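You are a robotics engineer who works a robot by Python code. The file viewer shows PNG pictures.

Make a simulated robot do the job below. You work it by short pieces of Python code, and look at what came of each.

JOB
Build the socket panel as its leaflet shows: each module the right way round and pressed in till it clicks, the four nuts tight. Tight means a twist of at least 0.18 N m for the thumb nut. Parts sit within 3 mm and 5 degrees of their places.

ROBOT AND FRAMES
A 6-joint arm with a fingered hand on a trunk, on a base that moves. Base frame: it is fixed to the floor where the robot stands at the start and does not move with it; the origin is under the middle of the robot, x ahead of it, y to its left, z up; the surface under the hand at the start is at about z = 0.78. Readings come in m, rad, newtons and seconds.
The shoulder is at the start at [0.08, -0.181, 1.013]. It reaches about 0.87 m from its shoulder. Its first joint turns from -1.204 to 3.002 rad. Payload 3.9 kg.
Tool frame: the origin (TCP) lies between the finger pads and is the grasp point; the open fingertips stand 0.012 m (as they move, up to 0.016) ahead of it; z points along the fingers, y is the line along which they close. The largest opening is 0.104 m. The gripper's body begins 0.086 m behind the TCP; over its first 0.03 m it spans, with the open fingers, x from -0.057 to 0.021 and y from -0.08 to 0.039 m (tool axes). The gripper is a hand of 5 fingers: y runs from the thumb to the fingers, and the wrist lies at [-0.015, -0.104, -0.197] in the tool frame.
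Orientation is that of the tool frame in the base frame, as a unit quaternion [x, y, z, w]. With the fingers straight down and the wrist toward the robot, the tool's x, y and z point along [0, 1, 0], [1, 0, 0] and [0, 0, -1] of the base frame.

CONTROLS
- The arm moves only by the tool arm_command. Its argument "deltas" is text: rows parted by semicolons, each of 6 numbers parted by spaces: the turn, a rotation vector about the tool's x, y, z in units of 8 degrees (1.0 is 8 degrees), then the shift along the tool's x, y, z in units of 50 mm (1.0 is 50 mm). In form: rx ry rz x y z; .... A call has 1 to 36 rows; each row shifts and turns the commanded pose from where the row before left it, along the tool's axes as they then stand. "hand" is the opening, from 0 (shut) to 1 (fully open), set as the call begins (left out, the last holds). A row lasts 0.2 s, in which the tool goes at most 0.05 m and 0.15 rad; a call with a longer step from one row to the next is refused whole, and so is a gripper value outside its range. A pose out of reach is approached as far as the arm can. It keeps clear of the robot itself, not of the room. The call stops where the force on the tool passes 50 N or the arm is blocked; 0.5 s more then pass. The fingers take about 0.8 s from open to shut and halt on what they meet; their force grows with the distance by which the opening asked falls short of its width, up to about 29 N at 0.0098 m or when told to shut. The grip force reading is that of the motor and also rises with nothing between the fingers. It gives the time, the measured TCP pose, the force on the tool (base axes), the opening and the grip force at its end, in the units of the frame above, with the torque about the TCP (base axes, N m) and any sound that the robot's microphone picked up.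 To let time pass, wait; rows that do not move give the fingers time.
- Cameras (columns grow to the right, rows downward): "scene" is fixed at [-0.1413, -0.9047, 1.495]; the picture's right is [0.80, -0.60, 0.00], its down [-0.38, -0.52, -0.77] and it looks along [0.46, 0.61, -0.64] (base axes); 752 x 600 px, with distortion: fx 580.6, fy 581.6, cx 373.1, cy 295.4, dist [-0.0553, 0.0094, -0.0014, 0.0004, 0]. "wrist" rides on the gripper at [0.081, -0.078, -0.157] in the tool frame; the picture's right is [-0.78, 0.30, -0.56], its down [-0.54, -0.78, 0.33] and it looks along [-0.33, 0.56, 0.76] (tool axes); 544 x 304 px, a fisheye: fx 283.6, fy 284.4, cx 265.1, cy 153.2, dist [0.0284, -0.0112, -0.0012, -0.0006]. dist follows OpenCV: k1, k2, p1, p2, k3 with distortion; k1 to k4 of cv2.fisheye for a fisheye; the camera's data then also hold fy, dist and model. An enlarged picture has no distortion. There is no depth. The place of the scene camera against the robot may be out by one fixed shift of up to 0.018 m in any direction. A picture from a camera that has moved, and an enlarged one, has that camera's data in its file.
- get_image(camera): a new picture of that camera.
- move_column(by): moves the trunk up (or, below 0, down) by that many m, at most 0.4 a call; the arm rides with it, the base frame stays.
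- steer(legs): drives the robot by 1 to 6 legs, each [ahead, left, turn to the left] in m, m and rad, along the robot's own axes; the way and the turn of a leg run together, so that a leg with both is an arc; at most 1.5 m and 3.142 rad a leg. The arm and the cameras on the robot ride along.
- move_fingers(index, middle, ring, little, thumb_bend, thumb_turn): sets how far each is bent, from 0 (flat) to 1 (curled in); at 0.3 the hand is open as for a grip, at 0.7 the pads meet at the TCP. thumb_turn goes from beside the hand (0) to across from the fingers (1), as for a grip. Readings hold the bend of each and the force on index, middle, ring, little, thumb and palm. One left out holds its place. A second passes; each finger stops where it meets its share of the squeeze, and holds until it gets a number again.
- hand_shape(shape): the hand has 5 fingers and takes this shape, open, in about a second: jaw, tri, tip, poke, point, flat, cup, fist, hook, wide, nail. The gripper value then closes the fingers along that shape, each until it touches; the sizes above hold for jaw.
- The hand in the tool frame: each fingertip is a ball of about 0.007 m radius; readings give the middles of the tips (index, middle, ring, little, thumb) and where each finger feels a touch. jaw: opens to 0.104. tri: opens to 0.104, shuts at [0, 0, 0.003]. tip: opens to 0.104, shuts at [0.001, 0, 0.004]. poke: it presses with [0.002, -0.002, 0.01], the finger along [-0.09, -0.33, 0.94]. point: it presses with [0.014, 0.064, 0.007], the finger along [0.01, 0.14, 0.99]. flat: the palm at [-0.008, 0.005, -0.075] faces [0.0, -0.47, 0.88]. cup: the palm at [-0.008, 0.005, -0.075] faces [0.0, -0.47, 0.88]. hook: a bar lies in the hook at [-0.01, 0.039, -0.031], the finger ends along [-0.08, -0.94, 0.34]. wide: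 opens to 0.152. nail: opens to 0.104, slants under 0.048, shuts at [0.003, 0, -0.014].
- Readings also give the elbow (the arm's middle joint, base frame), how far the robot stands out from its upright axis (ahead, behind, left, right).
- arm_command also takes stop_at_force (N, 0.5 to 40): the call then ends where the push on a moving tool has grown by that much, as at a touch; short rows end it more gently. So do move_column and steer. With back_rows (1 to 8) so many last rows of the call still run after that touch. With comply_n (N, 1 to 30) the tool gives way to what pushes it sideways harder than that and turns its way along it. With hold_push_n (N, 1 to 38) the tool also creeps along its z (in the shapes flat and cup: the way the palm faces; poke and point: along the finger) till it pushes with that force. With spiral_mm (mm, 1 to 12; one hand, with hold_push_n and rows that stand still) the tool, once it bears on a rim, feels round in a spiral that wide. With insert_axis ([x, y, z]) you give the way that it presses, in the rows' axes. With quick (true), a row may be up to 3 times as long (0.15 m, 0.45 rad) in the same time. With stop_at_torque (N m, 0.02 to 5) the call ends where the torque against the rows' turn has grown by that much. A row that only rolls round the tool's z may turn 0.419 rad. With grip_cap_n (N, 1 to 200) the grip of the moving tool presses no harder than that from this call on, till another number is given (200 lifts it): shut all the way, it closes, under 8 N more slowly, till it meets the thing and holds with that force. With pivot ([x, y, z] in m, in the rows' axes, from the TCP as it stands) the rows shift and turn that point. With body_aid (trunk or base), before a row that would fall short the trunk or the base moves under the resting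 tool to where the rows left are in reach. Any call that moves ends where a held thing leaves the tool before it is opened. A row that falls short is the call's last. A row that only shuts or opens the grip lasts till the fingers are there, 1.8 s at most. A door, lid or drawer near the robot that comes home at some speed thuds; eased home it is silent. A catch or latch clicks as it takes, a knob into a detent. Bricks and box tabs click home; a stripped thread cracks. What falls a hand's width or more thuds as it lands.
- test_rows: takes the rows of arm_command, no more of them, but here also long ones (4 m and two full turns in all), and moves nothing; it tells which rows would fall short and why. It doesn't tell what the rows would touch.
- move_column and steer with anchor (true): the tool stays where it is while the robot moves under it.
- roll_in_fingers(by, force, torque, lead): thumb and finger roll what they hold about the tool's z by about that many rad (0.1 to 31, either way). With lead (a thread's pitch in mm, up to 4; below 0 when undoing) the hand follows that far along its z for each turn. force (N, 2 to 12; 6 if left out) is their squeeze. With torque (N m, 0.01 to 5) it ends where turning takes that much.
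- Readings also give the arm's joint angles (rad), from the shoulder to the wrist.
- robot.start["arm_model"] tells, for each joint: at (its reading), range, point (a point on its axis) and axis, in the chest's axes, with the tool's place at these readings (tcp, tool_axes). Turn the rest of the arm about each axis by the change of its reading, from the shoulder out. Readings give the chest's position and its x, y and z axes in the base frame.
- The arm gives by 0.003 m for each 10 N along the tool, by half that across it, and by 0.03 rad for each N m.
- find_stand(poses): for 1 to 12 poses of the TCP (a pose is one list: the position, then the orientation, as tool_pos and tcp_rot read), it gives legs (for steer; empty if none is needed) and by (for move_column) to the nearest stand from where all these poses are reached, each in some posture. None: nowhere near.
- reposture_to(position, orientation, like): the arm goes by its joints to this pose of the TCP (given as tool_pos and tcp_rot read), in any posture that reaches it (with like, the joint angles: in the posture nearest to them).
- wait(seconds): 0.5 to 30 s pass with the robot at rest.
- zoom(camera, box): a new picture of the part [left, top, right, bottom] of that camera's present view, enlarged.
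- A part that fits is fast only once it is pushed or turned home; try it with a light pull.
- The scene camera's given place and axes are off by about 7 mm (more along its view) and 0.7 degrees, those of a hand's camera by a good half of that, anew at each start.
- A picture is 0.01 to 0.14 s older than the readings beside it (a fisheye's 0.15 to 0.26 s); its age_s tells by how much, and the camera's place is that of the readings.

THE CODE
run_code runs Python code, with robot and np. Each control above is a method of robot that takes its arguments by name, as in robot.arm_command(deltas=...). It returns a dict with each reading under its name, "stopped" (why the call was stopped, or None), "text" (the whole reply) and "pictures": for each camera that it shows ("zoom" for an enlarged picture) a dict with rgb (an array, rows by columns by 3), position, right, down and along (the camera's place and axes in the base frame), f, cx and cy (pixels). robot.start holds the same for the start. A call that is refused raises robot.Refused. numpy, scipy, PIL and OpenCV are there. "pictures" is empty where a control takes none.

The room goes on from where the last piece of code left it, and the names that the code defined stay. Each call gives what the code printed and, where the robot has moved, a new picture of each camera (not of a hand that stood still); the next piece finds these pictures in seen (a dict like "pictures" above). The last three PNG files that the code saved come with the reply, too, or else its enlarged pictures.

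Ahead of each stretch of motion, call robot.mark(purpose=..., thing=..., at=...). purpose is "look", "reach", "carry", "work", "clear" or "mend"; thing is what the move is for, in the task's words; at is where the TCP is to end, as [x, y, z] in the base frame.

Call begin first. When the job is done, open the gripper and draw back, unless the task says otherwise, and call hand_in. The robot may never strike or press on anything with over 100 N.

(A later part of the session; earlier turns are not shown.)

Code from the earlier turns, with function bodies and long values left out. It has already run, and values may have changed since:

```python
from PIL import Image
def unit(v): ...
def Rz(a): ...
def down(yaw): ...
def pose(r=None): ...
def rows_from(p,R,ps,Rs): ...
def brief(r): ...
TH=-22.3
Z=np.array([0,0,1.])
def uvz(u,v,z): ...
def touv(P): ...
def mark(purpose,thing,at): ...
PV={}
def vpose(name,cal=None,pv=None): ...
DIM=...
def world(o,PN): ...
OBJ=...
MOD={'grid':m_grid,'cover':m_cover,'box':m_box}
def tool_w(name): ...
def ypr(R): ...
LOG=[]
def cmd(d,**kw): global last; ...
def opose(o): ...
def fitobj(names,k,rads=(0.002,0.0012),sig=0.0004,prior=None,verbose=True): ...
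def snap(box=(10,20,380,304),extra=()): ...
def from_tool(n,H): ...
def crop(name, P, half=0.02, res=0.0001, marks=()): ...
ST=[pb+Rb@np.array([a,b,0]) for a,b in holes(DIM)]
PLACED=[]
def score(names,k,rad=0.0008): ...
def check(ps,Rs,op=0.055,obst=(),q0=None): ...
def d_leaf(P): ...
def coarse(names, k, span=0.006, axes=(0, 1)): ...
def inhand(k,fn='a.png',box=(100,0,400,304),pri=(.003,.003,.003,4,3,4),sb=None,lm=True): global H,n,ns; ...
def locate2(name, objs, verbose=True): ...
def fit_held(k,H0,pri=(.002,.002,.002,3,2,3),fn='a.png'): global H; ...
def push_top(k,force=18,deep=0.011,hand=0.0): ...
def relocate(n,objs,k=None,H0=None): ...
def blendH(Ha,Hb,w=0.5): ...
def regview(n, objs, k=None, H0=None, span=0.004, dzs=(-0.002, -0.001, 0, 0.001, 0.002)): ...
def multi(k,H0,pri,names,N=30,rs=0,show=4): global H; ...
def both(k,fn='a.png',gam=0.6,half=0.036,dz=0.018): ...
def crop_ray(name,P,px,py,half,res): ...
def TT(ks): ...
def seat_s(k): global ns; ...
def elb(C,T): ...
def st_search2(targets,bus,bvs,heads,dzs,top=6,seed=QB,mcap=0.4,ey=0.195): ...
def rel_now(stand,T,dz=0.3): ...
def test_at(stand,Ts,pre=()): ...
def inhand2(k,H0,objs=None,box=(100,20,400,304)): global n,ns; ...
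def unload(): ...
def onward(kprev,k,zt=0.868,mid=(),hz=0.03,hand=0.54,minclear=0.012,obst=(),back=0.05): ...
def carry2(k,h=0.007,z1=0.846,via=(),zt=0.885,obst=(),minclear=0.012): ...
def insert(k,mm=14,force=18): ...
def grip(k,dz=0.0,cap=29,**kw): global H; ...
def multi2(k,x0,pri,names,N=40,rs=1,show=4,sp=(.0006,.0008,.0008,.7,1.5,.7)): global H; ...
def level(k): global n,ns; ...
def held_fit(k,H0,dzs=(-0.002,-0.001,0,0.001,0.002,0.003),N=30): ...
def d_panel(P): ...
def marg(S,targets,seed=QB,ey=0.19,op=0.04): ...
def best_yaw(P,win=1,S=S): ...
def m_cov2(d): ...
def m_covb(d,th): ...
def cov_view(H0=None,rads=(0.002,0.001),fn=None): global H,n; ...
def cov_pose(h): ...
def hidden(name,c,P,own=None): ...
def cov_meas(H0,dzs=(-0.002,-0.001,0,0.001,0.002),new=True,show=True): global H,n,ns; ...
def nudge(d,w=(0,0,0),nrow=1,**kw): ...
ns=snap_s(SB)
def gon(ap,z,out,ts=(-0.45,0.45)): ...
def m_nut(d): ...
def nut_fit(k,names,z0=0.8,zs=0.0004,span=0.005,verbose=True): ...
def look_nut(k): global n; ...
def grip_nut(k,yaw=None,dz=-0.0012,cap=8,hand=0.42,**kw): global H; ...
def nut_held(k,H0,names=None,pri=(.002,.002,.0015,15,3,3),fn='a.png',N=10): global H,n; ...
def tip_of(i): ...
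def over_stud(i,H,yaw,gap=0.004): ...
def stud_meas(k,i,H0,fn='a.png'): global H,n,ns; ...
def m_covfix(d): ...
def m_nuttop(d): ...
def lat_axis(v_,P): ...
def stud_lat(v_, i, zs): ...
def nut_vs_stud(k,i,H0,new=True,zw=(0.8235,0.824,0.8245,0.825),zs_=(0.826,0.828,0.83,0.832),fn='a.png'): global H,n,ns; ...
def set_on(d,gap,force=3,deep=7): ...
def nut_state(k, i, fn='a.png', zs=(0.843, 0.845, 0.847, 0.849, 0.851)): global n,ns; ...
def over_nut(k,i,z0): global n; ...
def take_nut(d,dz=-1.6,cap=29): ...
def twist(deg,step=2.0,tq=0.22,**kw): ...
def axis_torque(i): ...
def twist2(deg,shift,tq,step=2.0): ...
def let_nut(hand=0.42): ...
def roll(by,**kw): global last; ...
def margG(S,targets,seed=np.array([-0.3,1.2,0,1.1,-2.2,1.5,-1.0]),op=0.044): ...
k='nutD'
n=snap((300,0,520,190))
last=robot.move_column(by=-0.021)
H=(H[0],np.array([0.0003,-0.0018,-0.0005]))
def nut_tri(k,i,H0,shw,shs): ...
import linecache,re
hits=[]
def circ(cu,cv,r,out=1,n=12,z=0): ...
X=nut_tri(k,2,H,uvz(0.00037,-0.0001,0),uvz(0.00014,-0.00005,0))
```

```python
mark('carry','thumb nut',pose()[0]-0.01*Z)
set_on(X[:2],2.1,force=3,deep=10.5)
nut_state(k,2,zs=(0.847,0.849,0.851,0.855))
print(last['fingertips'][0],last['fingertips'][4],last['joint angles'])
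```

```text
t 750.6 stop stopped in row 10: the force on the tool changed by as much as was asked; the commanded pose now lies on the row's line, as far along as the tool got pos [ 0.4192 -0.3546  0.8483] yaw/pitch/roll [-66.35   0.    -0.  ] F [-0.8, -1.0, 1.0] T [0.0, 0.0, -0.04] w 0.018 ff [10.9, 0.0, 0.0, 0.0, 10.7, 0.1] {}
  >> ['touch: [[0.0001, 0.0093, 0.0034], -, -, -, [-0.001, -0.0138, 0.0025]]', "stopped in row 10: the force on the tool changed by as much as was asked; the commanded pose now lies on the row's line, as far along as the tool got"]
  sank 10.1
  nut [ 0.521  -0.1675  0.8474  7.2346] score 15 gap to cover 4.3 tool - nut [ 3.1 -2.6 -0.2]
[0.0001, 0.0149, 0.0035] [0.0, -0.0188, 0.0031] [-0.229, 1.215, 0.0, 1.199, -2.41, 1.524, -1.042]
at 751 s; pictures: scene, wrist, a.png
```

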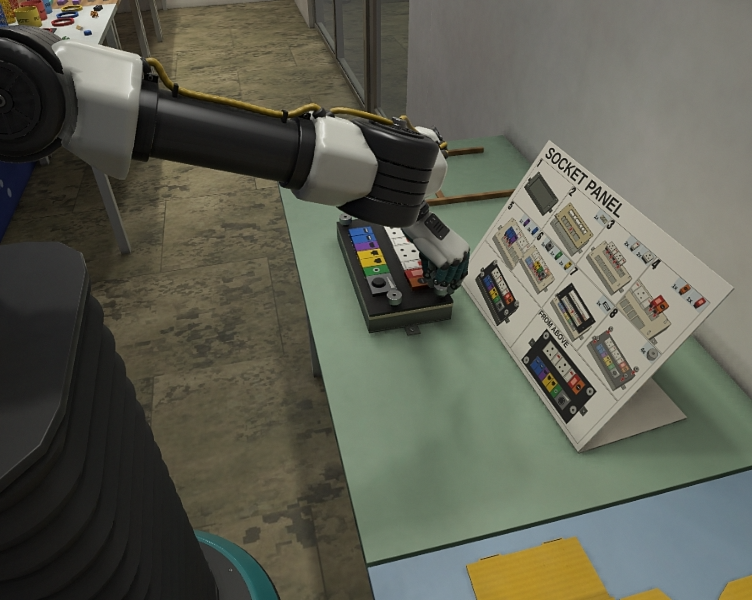

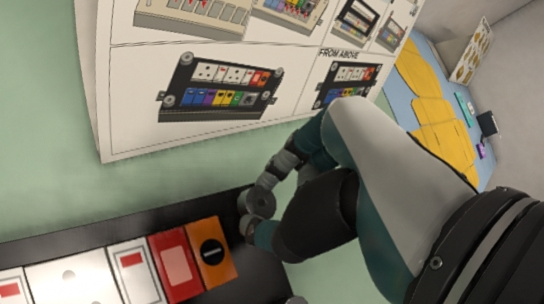

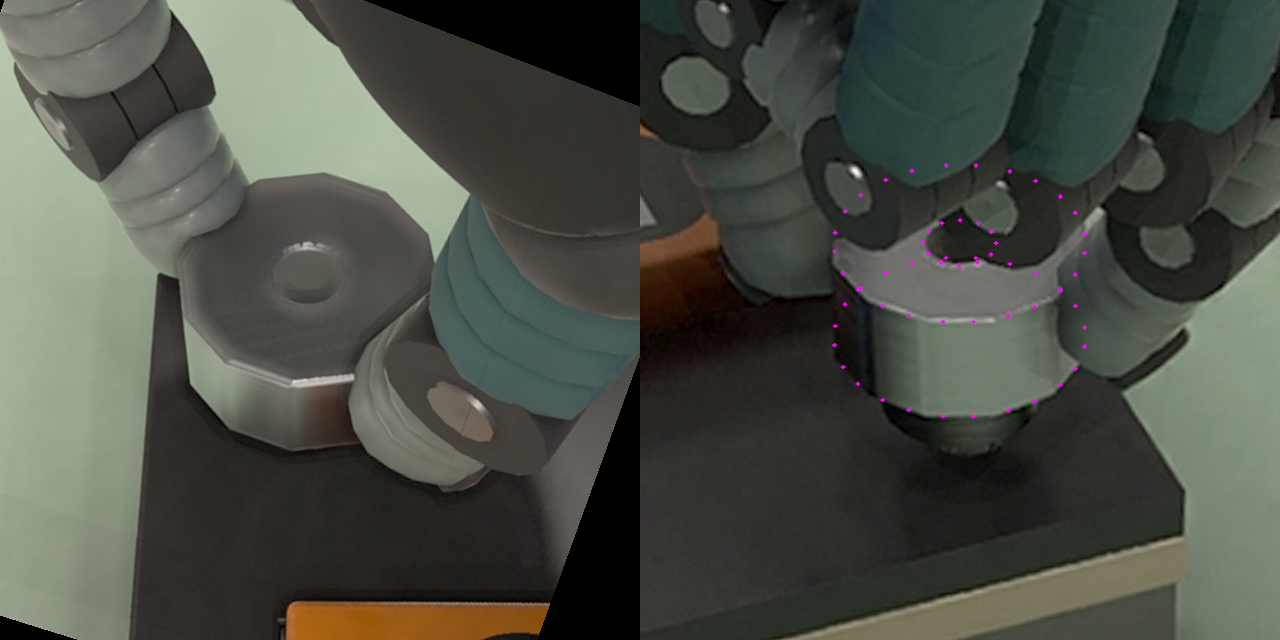

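```python
p,R=pose();mark('work','thumb nut',p-0.004*Z)
roll(18,lead=1)
nut_state(k,2,zs=(0.843,0.845,0.847))
```

```text
t 804.0 stop None pos [ 0.4188 -0.3535  0.8456] yaw/pitch/roll [-66.35  -0.09   0.14] F [-0.2, 0.0, -0.7] T [-0.01, 0.0, 0.02] w 0.0244 ff [0.0, 0.0, 0.0, 0.0, 0.2, 0.0] {}
  >> ['fingers rolled: 17.994', 'strokes: 27']
  wrist turned 0.0 moved [-0.8  0.9 -2.7] took 53.4 [0.0081, 0.0181, 0.0039] [-0.0079, -0.0208, 0.003]
  nut [ 0.521  -0.1675  0.844   3.2769] score 19 gap to cover 0.9 tool - nut [ 3.2 -2.6 -0.2]
at 804 s; pictures: scene, wrist, a.png
```

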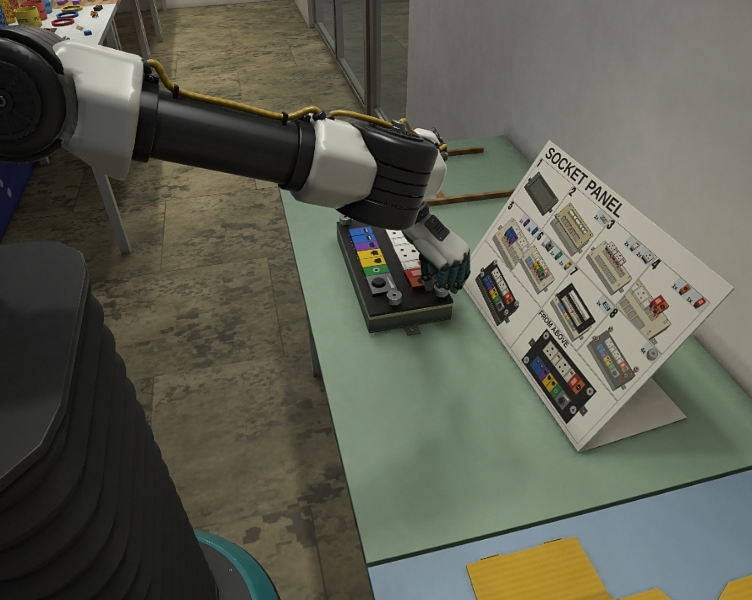

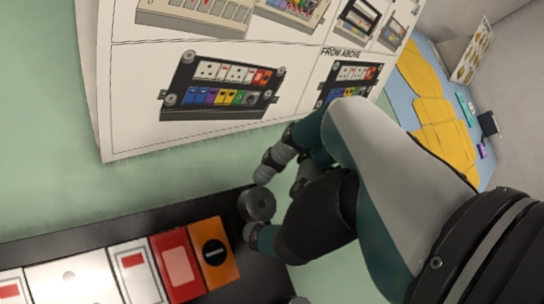

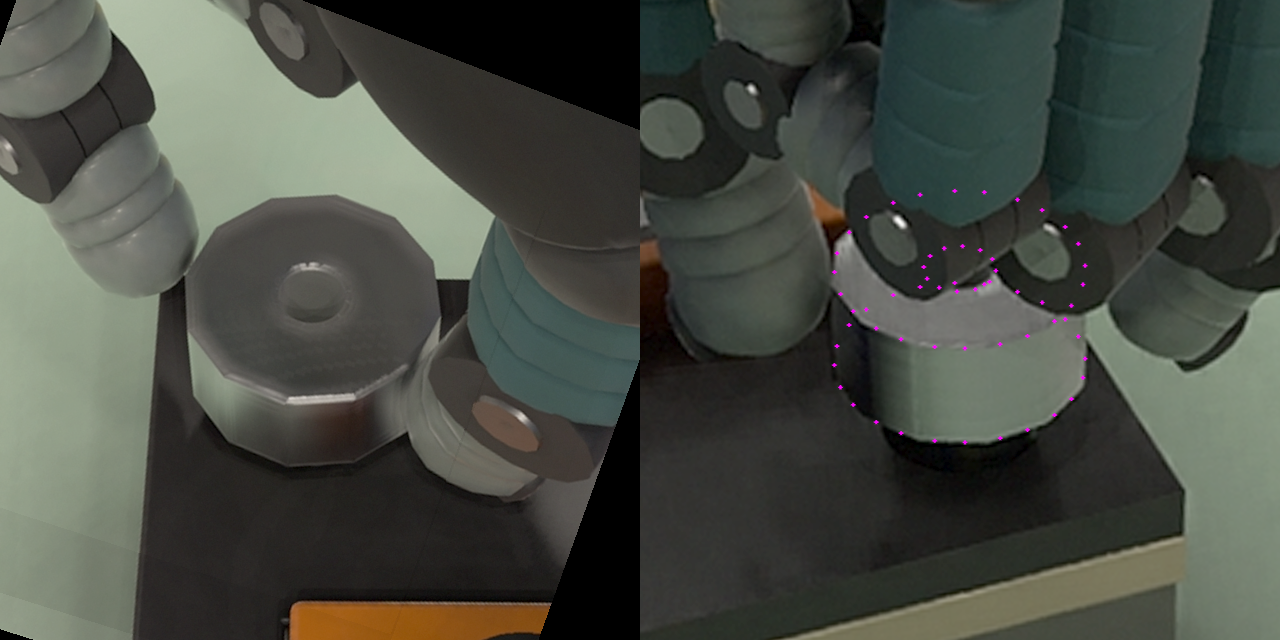

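```python
roll(10,torque=0.06)
d,os_=over_nut(k,2,0.8433)
p,R=tool_w(n);print('nut in tool',(R.T@(opose(OBJ[k])[1]-p)*1000).round(1))
Image.fromarray((255*(crop(n,opose(OBJ[k])[1],0.022,0.00005,world(OBJ[k],m_nuttop(DIM))[0])/255.)**0.6).astype(np.uint8)).save('b.png')
```

```text
t 825.0 stop the twist at the wrist rose to the torque asked for pos [ 0.4187 -0.3538  0.8452] yaw/pitch/roll [-66.35  -0.09   0.14] F [-0.3, 0.4, 0.7] T [-0.01, 0.02, 0.03] w 0.0281 ff [0.1, 0.0, 0.1, 0.0, 0.0, 0.0] {}
  >> ['mean force: [-0.43, 1.76, 0.38]', 'fingers rolled: 5.847', 'strokes: 9', 'stopped: the twist at the wrist rose to the torque asked for']
  wrist turned 0.0 moved [ 0.  -0.3 -0.4] took 21.0 [-0.0004, 0.021, 0.004] [-0.0008, -0.0229, 0.0034]
  nut [ 0.521  -0.1675  0.8431 16.0337] score 17 gap to cover -0.0 tool - nut [ 3.3 -2.9  0.3]
nutD [ 0.522  -0.1695  0.8425 -7.8522] score 25
  tool - nut [ 2.3 -0.9  0.8] [-44.1  -0.2   0.1] nut yaw (scene) 16.0
nut in tool [-0.9 -2.3  0.8]
at 825 s; pictures: scene, wrist, a.png, b.png
```

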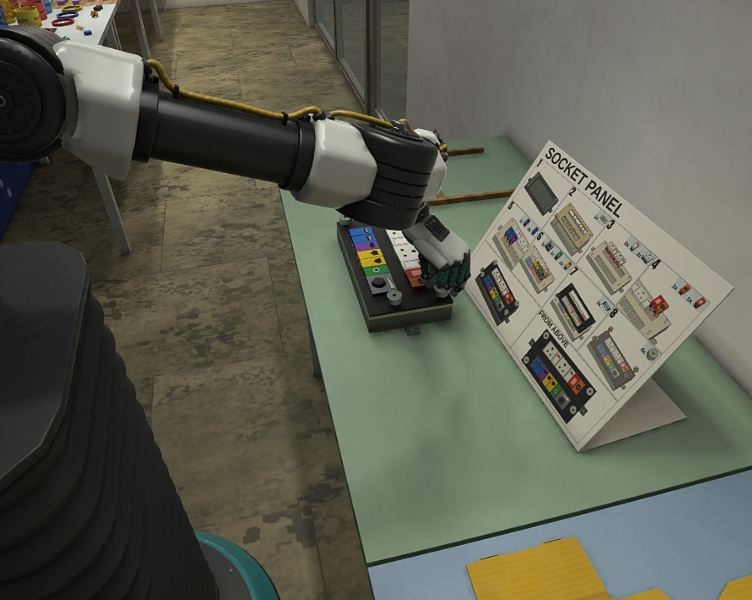

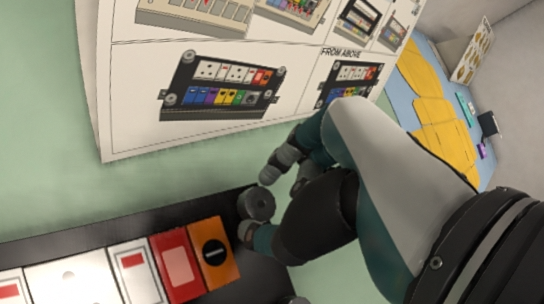

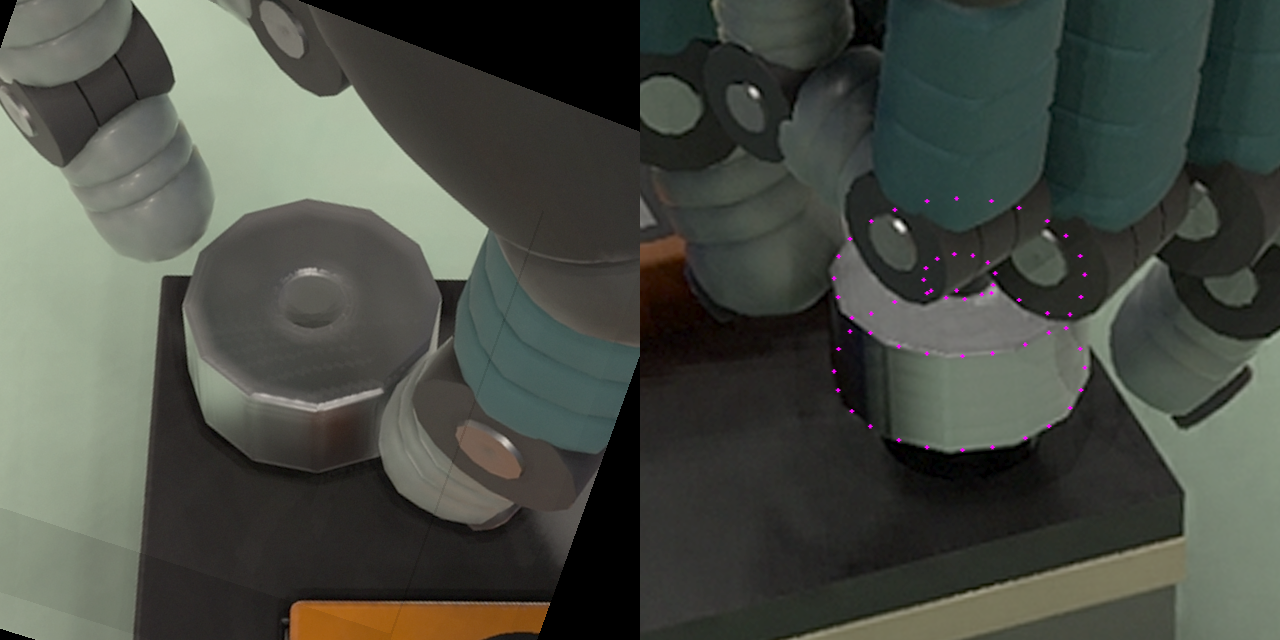

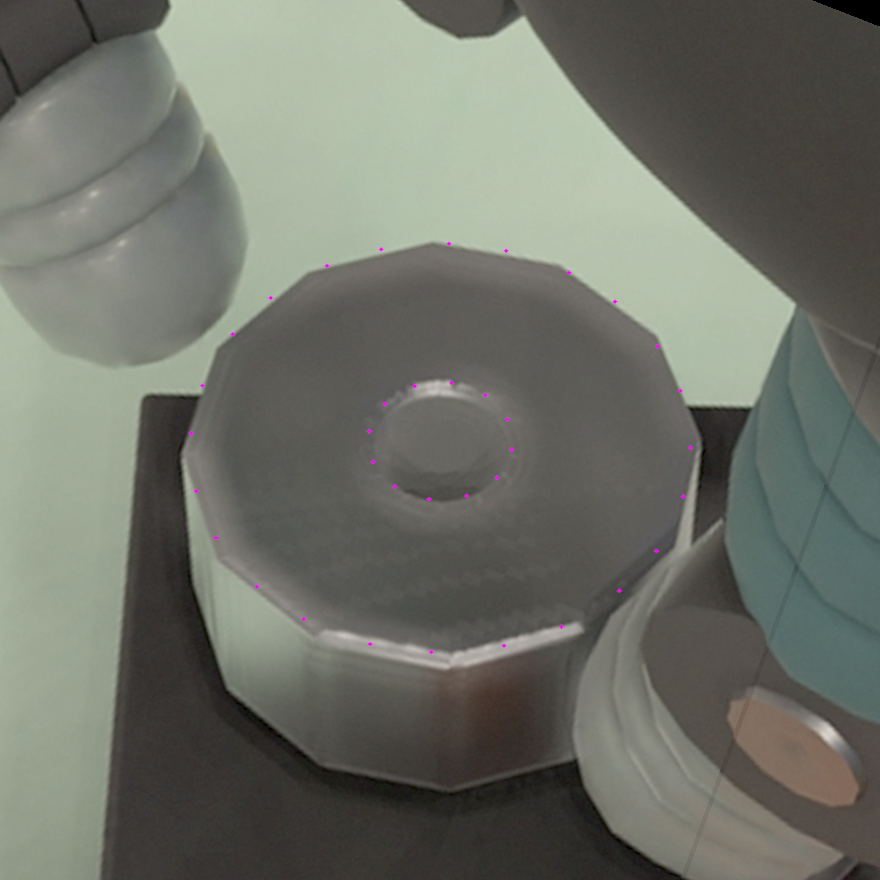

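```python
mark('work','thumb nut',np.r_[ST[2][:2],0.8417])
take_nut(np.array([2.3,-1.3,0.4]))
def in_pinch():
    global n
    n=snap((205,150,300,250));PV[n]=np.zeros(6);nut_fit(k,[n],z0=0.8433,zs=0.0005,span=0.003);p,R=tool_w(n);print('nut in tool',(R.T@(opose(OBJ[k])[1]-p)*1000).round(1))
    Image.fromarray((255*(crop(n,opose(OBJ[k])[1],0.03,0.0001,world(OBJ[k],m_nut(DIM))[0])/255.)**0.7).astype(np.uint8)).save('a.png')
in_pinch()
p,R=pose();print(robot.test_rows(deltas='; '.join(['0 0 0.25 0 0 0']*23))['text'][:200]);check([p]*10,[Rz(-5*j)@R for j in range(10)],0.02)
```

```text
t 825.7 stop None pos [ 0.4176 -0.3514  0.8435] yaw/pitch/roll [-66.35  -0.09   0.14] F [0.3, 0.3, -0.2] T [0.01, -0.01, 0.02] w 0.0291 ff [0.0, 0.0, 0.0, 0.0, 0.0, 0.0] {}
t 827.1 stop None pos [ 0.4193 -0.3513  0.8415] yaw/pitch/roll [-6.61e+01 -2.20e-01  5.00e-02] F [5.3, 1.8, -0.1] T [0.0, -0.01, 0.07] w 0.0185 ff [25.4, 0.0, 0.1, 0.0, 24.3, 0.0] {}
  >> ['mean force: [1.77, 0.32, 0.15]', 'touch: [[-0.001, 0.0125, 0.0033], -, -, -, [-0.0004, -0.0122, 0.0022]]']
[0.0016, 0.0161, 0.0024] [0.0012, -0.0168, 0.0011]
nutD [ 0.5203 -0.1701  0.8433 18.7687] score 16
nut in tool [-3.1  0.6  0.1]
every row is in reach
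fingertips at the last pose, as now bent (base frame): [[0.412, -0.367, 0.84], [0.41, -0.346, 0.897], [0.397, -0.336, 0.905], [0.387, -0.331, 0.91], [0.425, -0.338, 0.841]]
   check: margin 0.20 leaf/wall/table [0.068 0.321 0.062] q end [ 0.3   1.01  0.65 -2.61  1.8  -0.78]
at 827 s; pictures: scene, wrist, a.png
```

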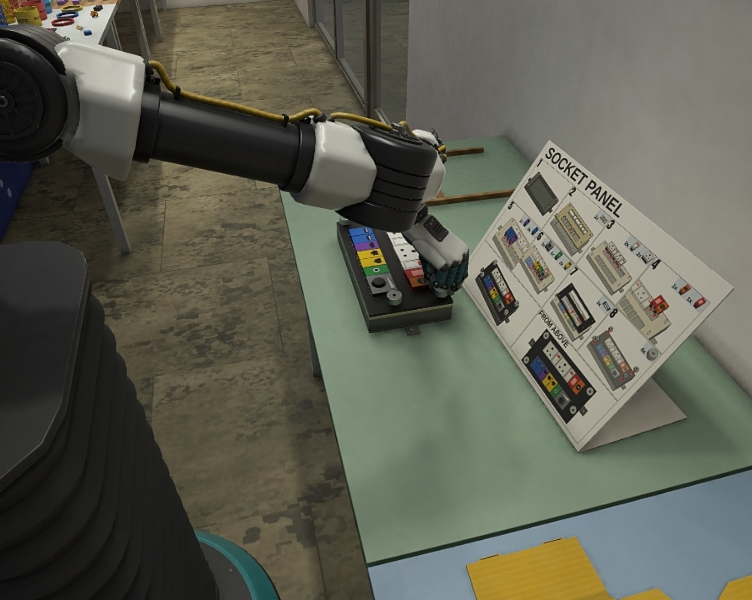

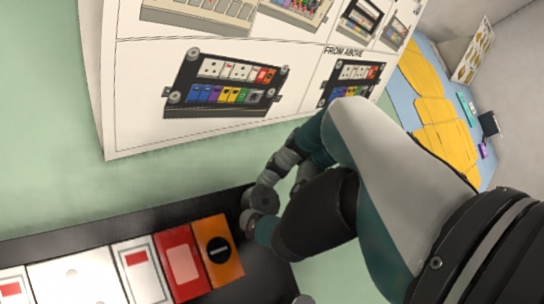

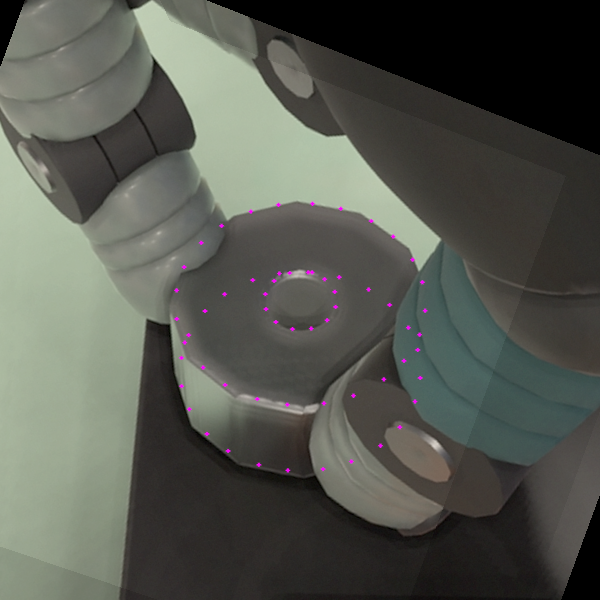

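```python
mark('mend','thumb nut',np.r_[ST[2][:2],0.8415])
cmd('0 0 0 0 0 0; 0 0 0 %.4f 0 %.4f; 0 0 0 %.4f 0 %.4f'%(-0.0009/0.05,0.0004/0.05,-0.0009/0.05,0.0004/0.05),hand=0.31)
in_pinch();print(last['fingertips'][0],last['fingertips'][4])
```

```text
t 829.2 stop None pos [ 0.4161 -0.3535  0.842 ] yaw/pitch/roll [-66.23   0.31  -0.18] F [-0.2, 0.1, 0.2] T [-0.01, 0.02, -0.02] w 0.0355 ff [0.0, 0.0, 0.0, 0.0, 0.0, 0.1] {}
nutD [ 0.5216 -0.1689  0.8428 19.0712] score 28
nut in tool [ 1.7 -0.7 -2.1]
[0.0007, 0.0233, 0.0037] [0.0008, -0.0234, 0.0032]
at 829 s; pictures: scene, wrist, a.png
```

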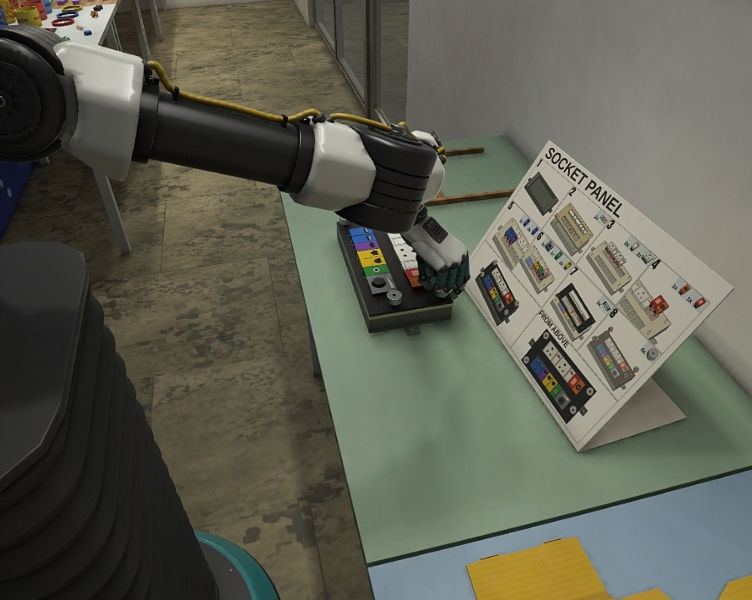

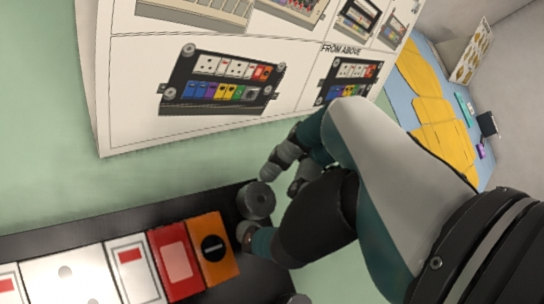

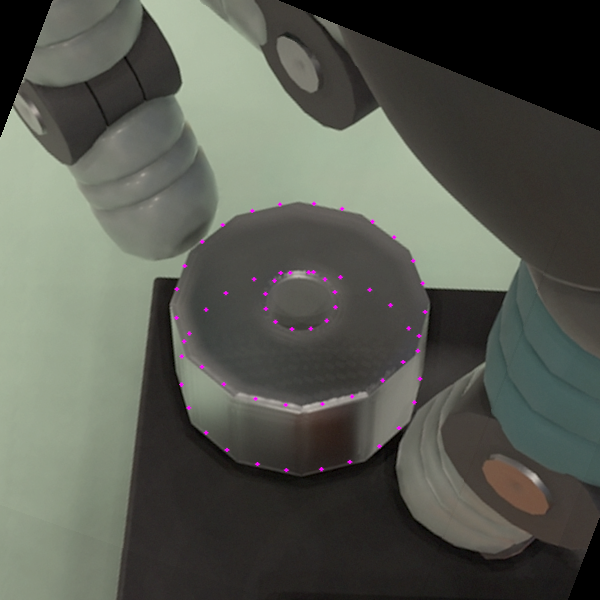

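```python
mark('work','thumb nut',pose()[0])
cmd('0 0 0 0 0 0',hand=0.0,grip_cap_n=29);print(last['fingertips'][0],last['fingertips'][4])
in_pinch()
```

```text
t 830.8 stop None pos [ 0.4162 -0.3535  0.8427] yaw/pitch/roll [-66.23   0.29  -0.29] F [-2.3, -0.5, 0.3] T [-0.04, -0.05, -0.03] w 0.0195 ff [19.4, 0.0, 0.1, 0.0, 19.0, 0.0] {}
  >> ['mean force: [-0.75, -0.33, 0.23]', 'touch: [[0.0018, 0.0114, 0.0042], -, -, -, [0.0016, -0.0128, 0.0011]]']
[0.0009, 0.0146, 0.0043] [0.0002, -0.0174, 0.0017]
nutD [ 0.5216 -0.1686  0.8431 18.2335] score 22
nut in tool [ 3.  -1.  -2.2]
at 831 s; pictures: scene, wrist, a.png
```

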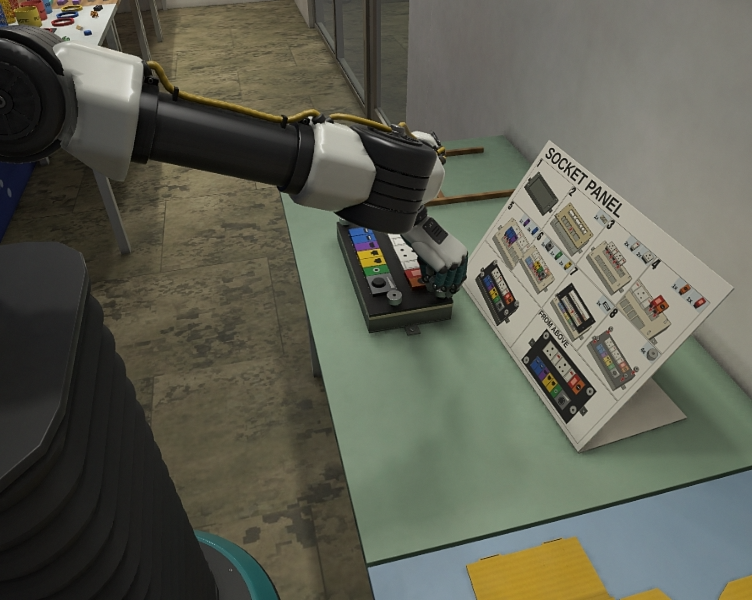

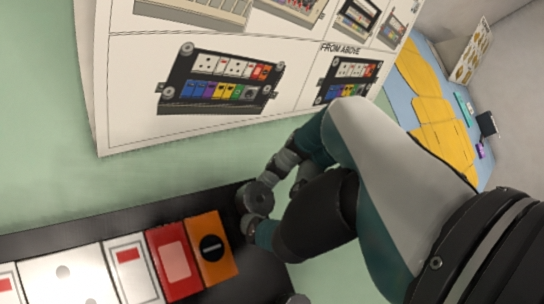

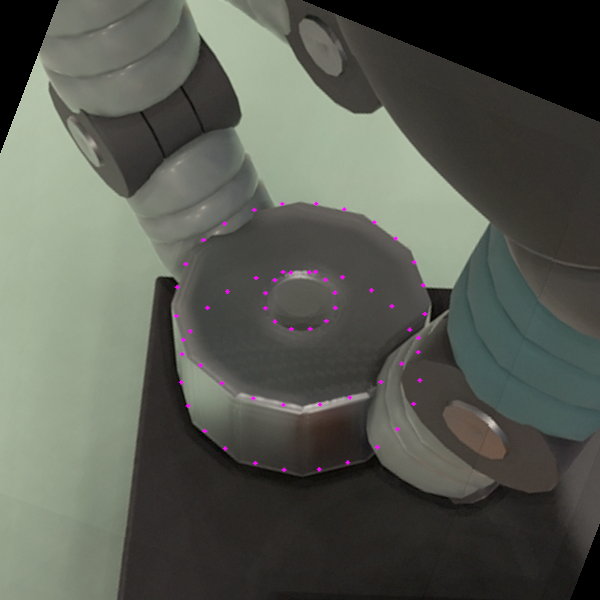

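```python
def twist3(deg,sh,tq,piv=(0.0005,-0.0009,0),step=2.0,nsh=3,**kw):
    # turn about the nut's axis; the shift (tool axes) is spread over the first rows
    p,R=pose();y0=ypr(R)[0];N=int(round(deg/step));piv=np.array(piv);ps=[];Rs=[]
    for j in range(N):
        c_=p+R@piv+R@np.array(sh)*min((j+1)/nsh,1);Rj=Rz(-step*(j+1))@R;ps.append(c_-Rj@piv);Rs.append(Rj)
    cmd(rows_from(p,R,ps,Rs),stop_at_torque=tq,**kw);p2,R2_=pose()
    print('  turned %.1f'%(y0-ypr(R2_)[0]),'torque',last['torque'],'F tool',(R2_.T@np.array(last['wrist_force'])).round(1),last['fingertips'][0],last['fingertips'][4],'axis torque %.3f'%axis_torque(2))
twist3(14,(0.0013,0,0),0.27,hand=0.0)
in_pinch()
```

```text
t 832.7 stop None pos [ 0.4157 -0.3534  0.8423] yaw/pitch/roll [-8.013e+01  2.300e-01 -2.000e-02] F [-7.0, -2.1, -0.2] T [-0.06, -0.05, 0.12] w 0.0164 ff [25.0, 0.1, 0.0, 0.1, 26.7, 0.1] {}
  >> ['touch: [[0.0019, 0.0109, 0.0031], -, -, -, [-0.001, -0.0124, 0.0015]]']
  turned 13.9 torque [-0.06, -0.05, 0.12] F tool [-7.3  0.9  0.2] [-0.0006, 0.0132, 0.0033] [-0.0048, -0.0161, 0.0023] axis torque 0.121
nutD [ 0.5203 -0.1681  0.8435 -8.2456] score 22
nut in tool [ 3.3 -1.2 -2.6]
at 833 s; pictures: scene, wrist, a.png
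```

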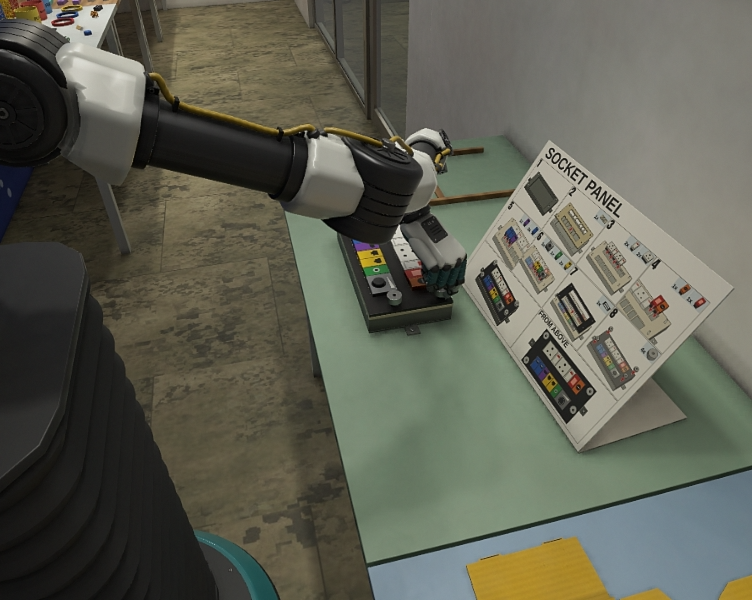

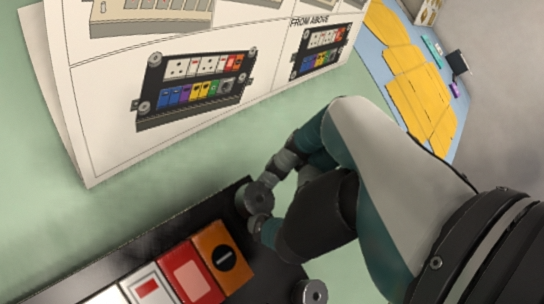

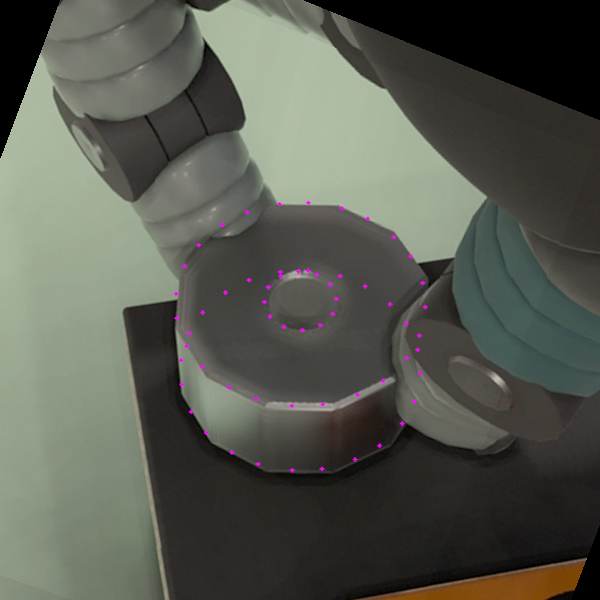

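```python
seenw=set()
for j,r in enumerate(LOG):
    if r.get('shape')=='tri':
        w_=round(r['width'],2)
        if (w_,max(r['finger forces'])>2) not in seenw:
            seenw.add((w_,max(r['finger forces'])>2));print(j,r['width'],r['finger forces'],r['fingertips'],r.get('touch'))
for kk in PLACED:
    print(kk,np.round(OBJ[kk],4))
```

```text
0 0.0438 [0.1, 0.1, 0.0, 0.1, 0.1, 0.0] [[0.0092, 0.0283, 0.0041], [-0.0092, 0.029, 0.0032], [-0.0245, -0.0066, -0.0544], [-0.0359, -0.0076, -0.0624], [-0.0006, -0.0294, 0.0036]] None
3 0.03 [4.4, 4.9, 0.1, 0.0, 9.5, 0.0] [[0.0093, 0.0198, 0.0044], [-0.0086, 0.0222, 0.0041], [-0.0252, -0.0065, -0.0571], [-0.0369, -0.0078, -0.0633], [0.0005, -0.0235, 0.0033]] [[0.008, 0.0149, 0.0037], [-0.0089, 0.0169, 0.0051], None, None, [0.0011, -0.0165, 0.0031]]
9 0.0558 [0.1, 0.0, 0.0, 0.0, 0.1, 0.1] [[0.0087, 0.0354, 0.0041], [-0.0073, 0.0355, 0.0042], [-0.0242, -0.0072, -0.0594], [-0.0368, -0.0074, -0.0666], [-0.0002, -0.0372, 0.0035]] None
12 0.035 [14.4, 13.2, 0.0, 0.1, 27.6, 0.1] [[0.0092, 0.0265, 0.0046], [-0.0083, 0.0258, 0.0041], [-0.0259, -0.0072, -0.0601], [-0.0364, -0.0077, -0.0664], [-0.0004, -0.0272, 0.0026]] [[0.0085, 0.0222, 0.0033], [-0.0088, 0.0221, 0.0036], None, None, [0.0002, -0.0227, 0.0027]]
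17 0.0104 [3.0, 0.1, 0.0, 0.1, 1.4, 0.0] [[0.0094, 0.0121, 0.0039], [-0.0087, 0.0128, 0.0037], [-0.0252, -0.007, -0.055], [-0.0357, -0.0081, -0.0622], [0.0002, -0.0151, 0.0026]] [[0.0044, 0.0148, 0.0114], None, None, None, [0.0029, -0.0188, 0.0115]]
79 0.0937 [0.1, 0.1, 0.0, 0.0, 0.1, 0.1] [[0.0084, 0.0579, 0.0034], [-0.0098, 0.0524, 0.0041], [-0.025, -0.0071, -0.056], [-0.0372, -0.0091, -0.0621], [0.0003, -0.0591, 0.0021]] None
80 0.102 [0.0, 0.0, 0.0, 0.1, 0.0, 0.1] [[0.0089, 0.0593, 0.0029], [-0.0086, 0.0596, 0.0039], [-0.025, -0.0071, -0.056], [-0.0372, -0.0091, -0.0621], [0.0007, -0.0584, 0.0023]] None
81 0.0547 [0.0, 0.0, 0.0, 0.0, 0.0, 0.0] [[0.0085, 0.0352, 0.0048], [-0.009, 0.035, 0.0042], [-0.0251, -0.0069, -0.0564], [-0.0361, -0.0078, -0.0625], [0.0001, -0.0349, 0.0027]] None
140 0.0178 [12.9, 13.2, 0.0, 0.1, 26.1, 0.0] [[0.0079, 0.0157, 0.0047], [-0.0093, 0.0164, 0.0036], [-0.0252, -0.0073, -0.0614], [-0.0361, -0.0065, -0.0669], [0.0003, -0.0176, 0.0018]] [[0.0082, 0.0113, 0.0042], [-0.0091, 0.0111, 0.0039], None, None, [-0.0004, -0.0132, 0.0033]]
151 0.0296 [0.0, 0.0, 0.0, 0.1, 0.2, 0.0] [[0.0097, 0.0196, 0.0041], [-0.0074, 0.0206, 0.0043], [-0.0251, -0.004, -0.0661], [-0.0365, -0.0059, -0.0701], [0.0, -0.0229, 0.003]] [None, None, None, None, [0.0046, -0.0252, 0.0116]]
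sw1 [ 0.5007  0.0024  0.8301 -0.3367  0.      0.    ]
sockR [ 0.5005 -0.0366  0.8301 -0.3367  0.      0.    ]
sockF [ 0.5009  0.0414  0.8301 -0.3367  0.      0.    ]
sw2 [ 0.5003 -0.0756  0.8301 -0.3367  0.      0.    ]
orange [ 0.4999 -0.1276  0.8301 -0.3367  0.      0.    ]
red [ 0.5001 -0.1016  0.8301 -0.3367  0.      0.    ]
purple [ 0.4287  0.0029  0.8301 -0.3367  0.      0.    ]
blue1 [ 0.429   0.0549  0.8301 -0.3367  0.      0.    ]
blue2 [ 0.4289  0.0289  0.8301 -0.3367  0.      0.    ]
yel1 [ 0.4286 -0.0231  0.8301 -0.3367  0.      0.    ]
yel2 [ 0.4284 -0.0491  0.8301 -0.3367  0.      0.    ]
green [ 0.4283 -0.0751  0.8301 -0.3367  0.      0.    ]
dim [ 0.428  -0.1141  0.8301 -0.3367  0.      0.    ]
at 833 s; pictures: none, as the robot has not moved
```

```python
pn=np.r_[ST[2][:2],0.8432];mark('mend','thumb nut',pn)
Rg=down(TH-40);ph=pn+0.014*Z+0.0012*Rg[:,1]+0.001*Rg[:,0]
p,R=pose();ps=[p,p+0.002*Z]+[p+(ph-p)*f_ for f_ in(0.4,0.75,1.0)];Rs=[R,R]+[Rz(f_*(ypr(Rg)[0]-ypr(R)[0]))@R for f_ in(0.33,0.67,1.0)]
check(ps,Rs,0.104)
cmd(rows_from(p,R,ps,Rs),hand=0.42,grip_cap_n=29)
last=robot.hand_shape(shape='tri');LOG.append(last);brief(last);print(last['fingertips'])
d,os_=over_nut(k,2,0.8432)
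Image.fromarray((255*(crop(n,opose(OBJ[k])[1],0.022,0.00005,world(OBJ[k],m_nuttop(DIM))[0])/255.)**0.6).astype(np.uint8)).save('b.png')
```

```text
check: margin 0.23 leaf/wall/table [0.047 0.351 0.063] q end [-0.26  1.24  1.22 -2.39  1.49 -1.08]
t 835.4 stop None pos [ 0.4203 -0.3517  0.858 ] yaw/pitch/roll [-6.246e+01  6.000e-02 -2.500e-01] F [0.8, 0.0, -0.7] T [-0.01, 0.01, 0.02] w 0.0443 ff [0.0, 0.0, 0.0, 0.0, 0.0, 0.1] {}
t 836.2 stop None pos [ 0.4204 -0.3518  0.8577] yaw/pitch/roll [-62.82   0.08  -0.14] F [0.7, -0.3, -0.6] T [0.01, 0.02, 0.0] w 0.093 ff [0.0, 0.0, 0.0, 0.1, 0.0, 0.0] {}
[[0.0098, 0.0582, 0.0032], [-0.0091, 0.0538, 0.0036], [-0.0251, -0.0072, -0.0552], [-0.0363, -0.0078, -0.0613], [-0.0002, -0.0592, 0.0024]]
  nut [ 0.5213 -0.1676  0.8432 13.7911] score 28 gap to cover 0.1 tool - nut [ 4.1  1.1 13.2]
nutD [  0.5214  -0.1677   0.843  -10.4033] score 28
  tool - nut [ 4.   1.2 13.4] [-40.4   0.   -0.1] nut yaw (scene) 13.8
at 837 s; pictures: scene, wrist, a.png, b.png
```

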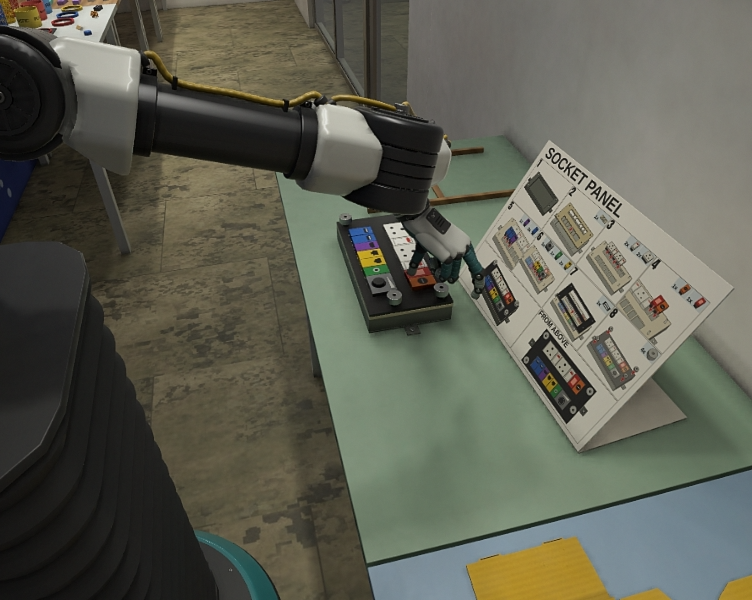

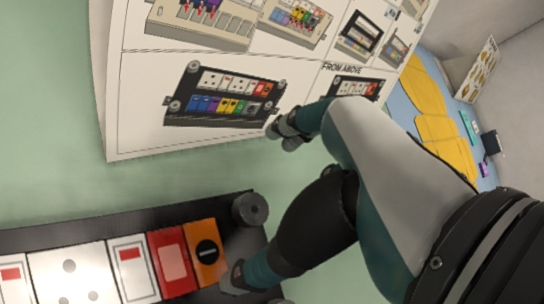

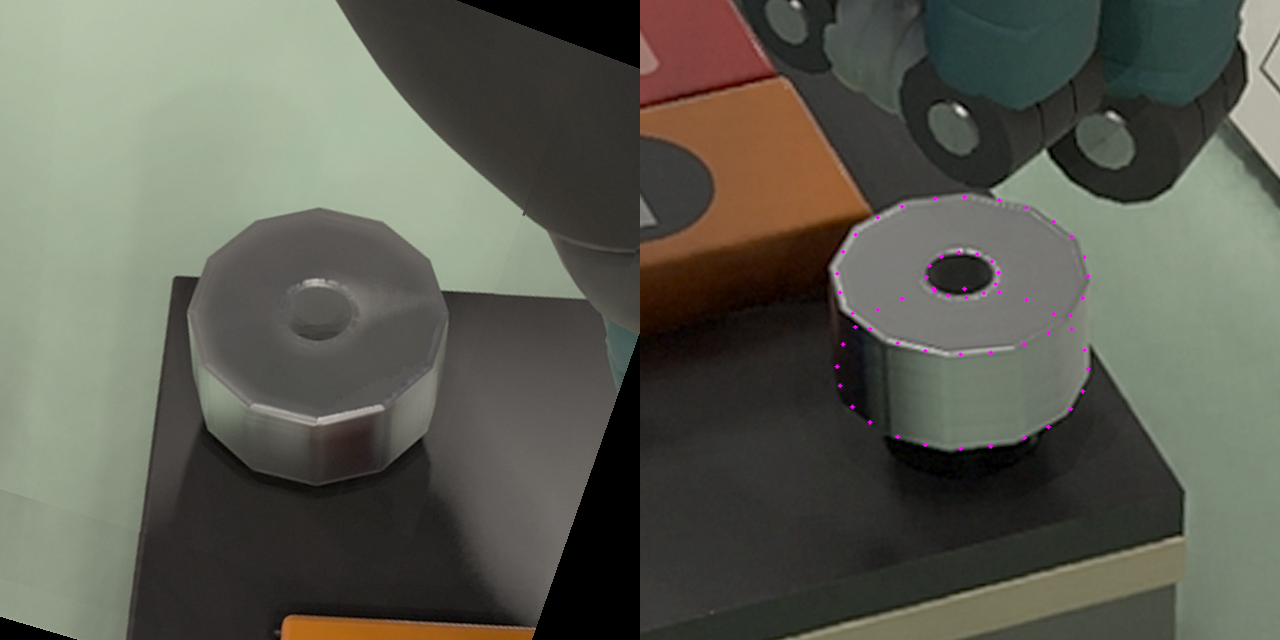

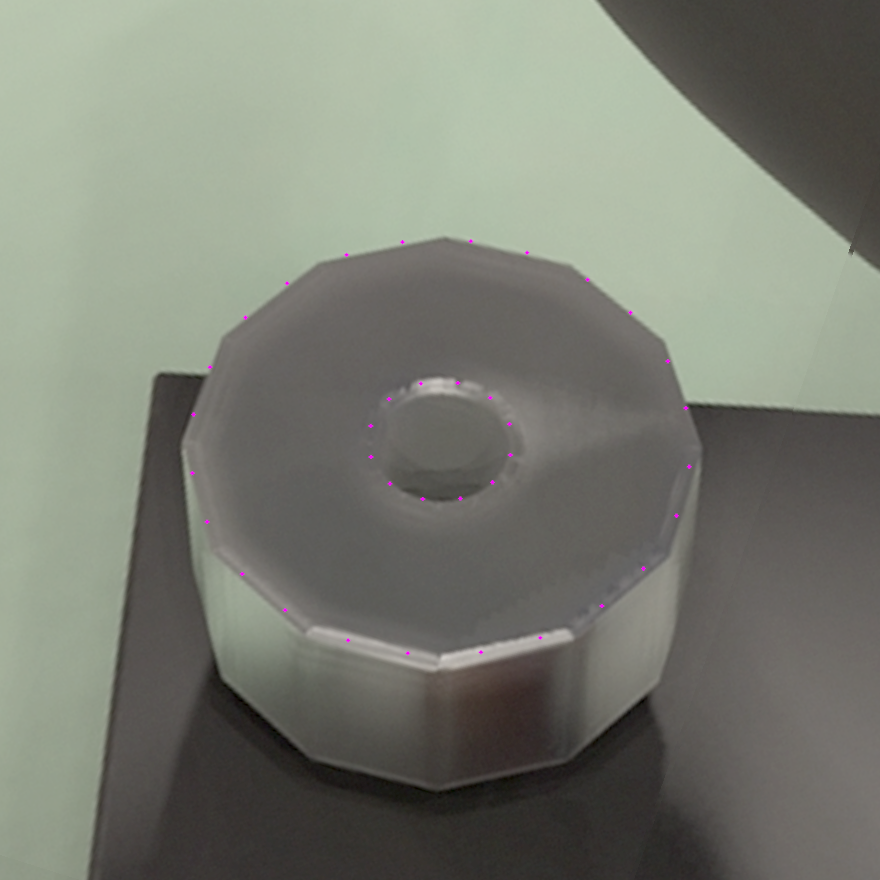

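```python
p,R=pose();c_=-uvz(d[0],d[1],0)*1e-3+0.0012*R[:,1];tot=(d[2]+1.6)*1e-3
mark('reach','thumb nut',p+c_-tot*Z)
ps=[p+c_*min(1,f_*2.5)-Z*tot*f_ for f_ in(0.1,0.3,0.55,0.8,1.0)];cmd(rows_from(p,R,ps,[R]*5),hand=0.36,stop_at_force=5)
assert last['stopped'] is None
cmd('0 0 0 0 0 0',hand=0.0,grip_cap_n=29);print(last['fingertips'])
in_pinch()
```

```text
t 838.4 stop None pos [ 0.4168 -0.3526  0.843 ] yaw/pitch/roll [-62.82   0.2   -0.17] F [-0.2, -0.9, 0.5] T [-0.02, -0.02, -0.02] w 0.036 ff [0.0, 0.1, 0.1, 0.1, 0.0, 0.0] {}
t 840.1 stop None pos [ 0.4168 -0.3525  0.8428] yaw/pitch/roll [-62.59   0.17  -0.28] F [-0.4, 0.4, -0.9] T [-0.03, -0.02, 0.02] w 0.0146 ff [10.8, 10.7, 0.0, 0.0, 20.4, 0.1] {}
  >> ['mean force: [-0.2, -0.09, 0.29]', 'touch: [[0.0072, 0.0098, 0.0036], [-0.007, 0.0088, 0.0039], -, -, [0.0004, -0.0132, 0.0034]]']
[[0.0077, 0.0136, 0.0038], [-0.0085, 0.0139, 0.0038], [-0.0252, -0.0066, -0.0614], [-0.0346, -0.0081, -0.0671], [-0.0006, -0.0179, 0.0029]]
nutD [ 0.5224 -0.1698  0.843  15.8311] score 18
nut in tool [ 0.7 -0.6 -1.9]
at 840 s; pictures: scene, wrist, a.png
```

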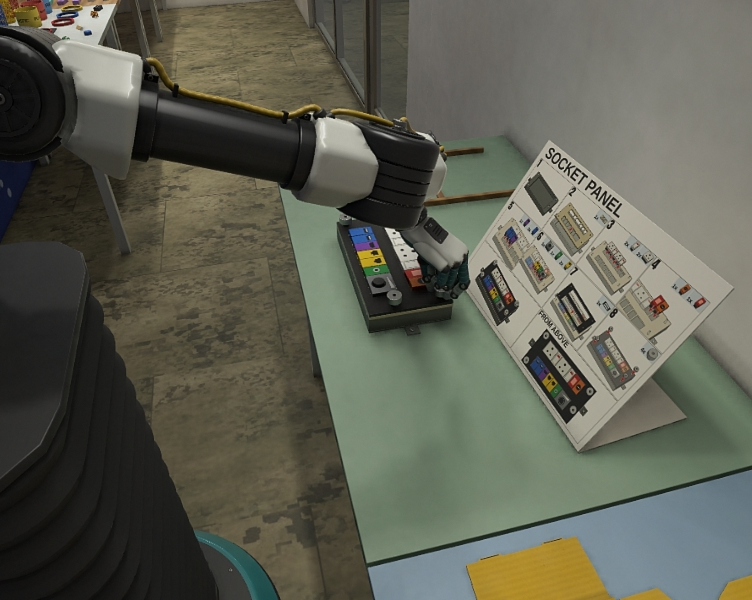

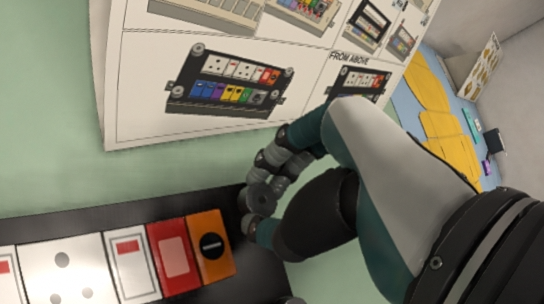

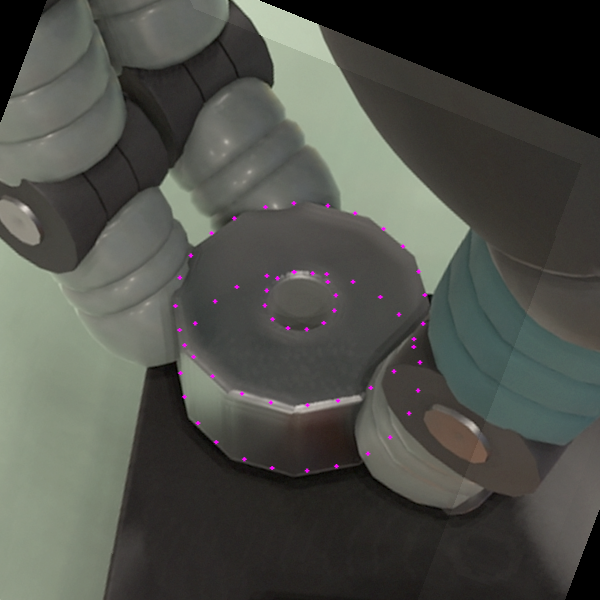

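```python
mark('work','thumb nut',pose()[0])
twist3(44,(0,0,0),0.24,piv=(0.0002,-0.001,0),hand=0.0)
in_pinch()
```

```text
t 845.5 stop None pos [ 0.4143 -0.3604  0.8405] yaw/pitch/roll [-106.68    0.57   -0.73] F [-11.2, -13.1, -0.1] T [-0.04, -0.02, -0.02] w 0.0002 ff [12.3, 0.1, 0.0, 0.1, 24.4, 0.0] {}
  >> ['touch: [[0.0067, 0.0002, 0.0038], -, -, -, [-0.01, 0.002, 0.0018]]']
  turned 44.1 torque [-0.04, -0.02, -0.02] F tool [-7.  15.8  0.4] [0.0091, 0.0058, 0.0048] [-0.0106, 0.0054, -0.0043] axis torque -0.051
nutD [ 0.5207 -0.1705  0.8432 -2.6227] score 17
nut in tool [ 1.4 -9.3 -3.4]
at 845 s; pictures: scene, wrist, a.png
```

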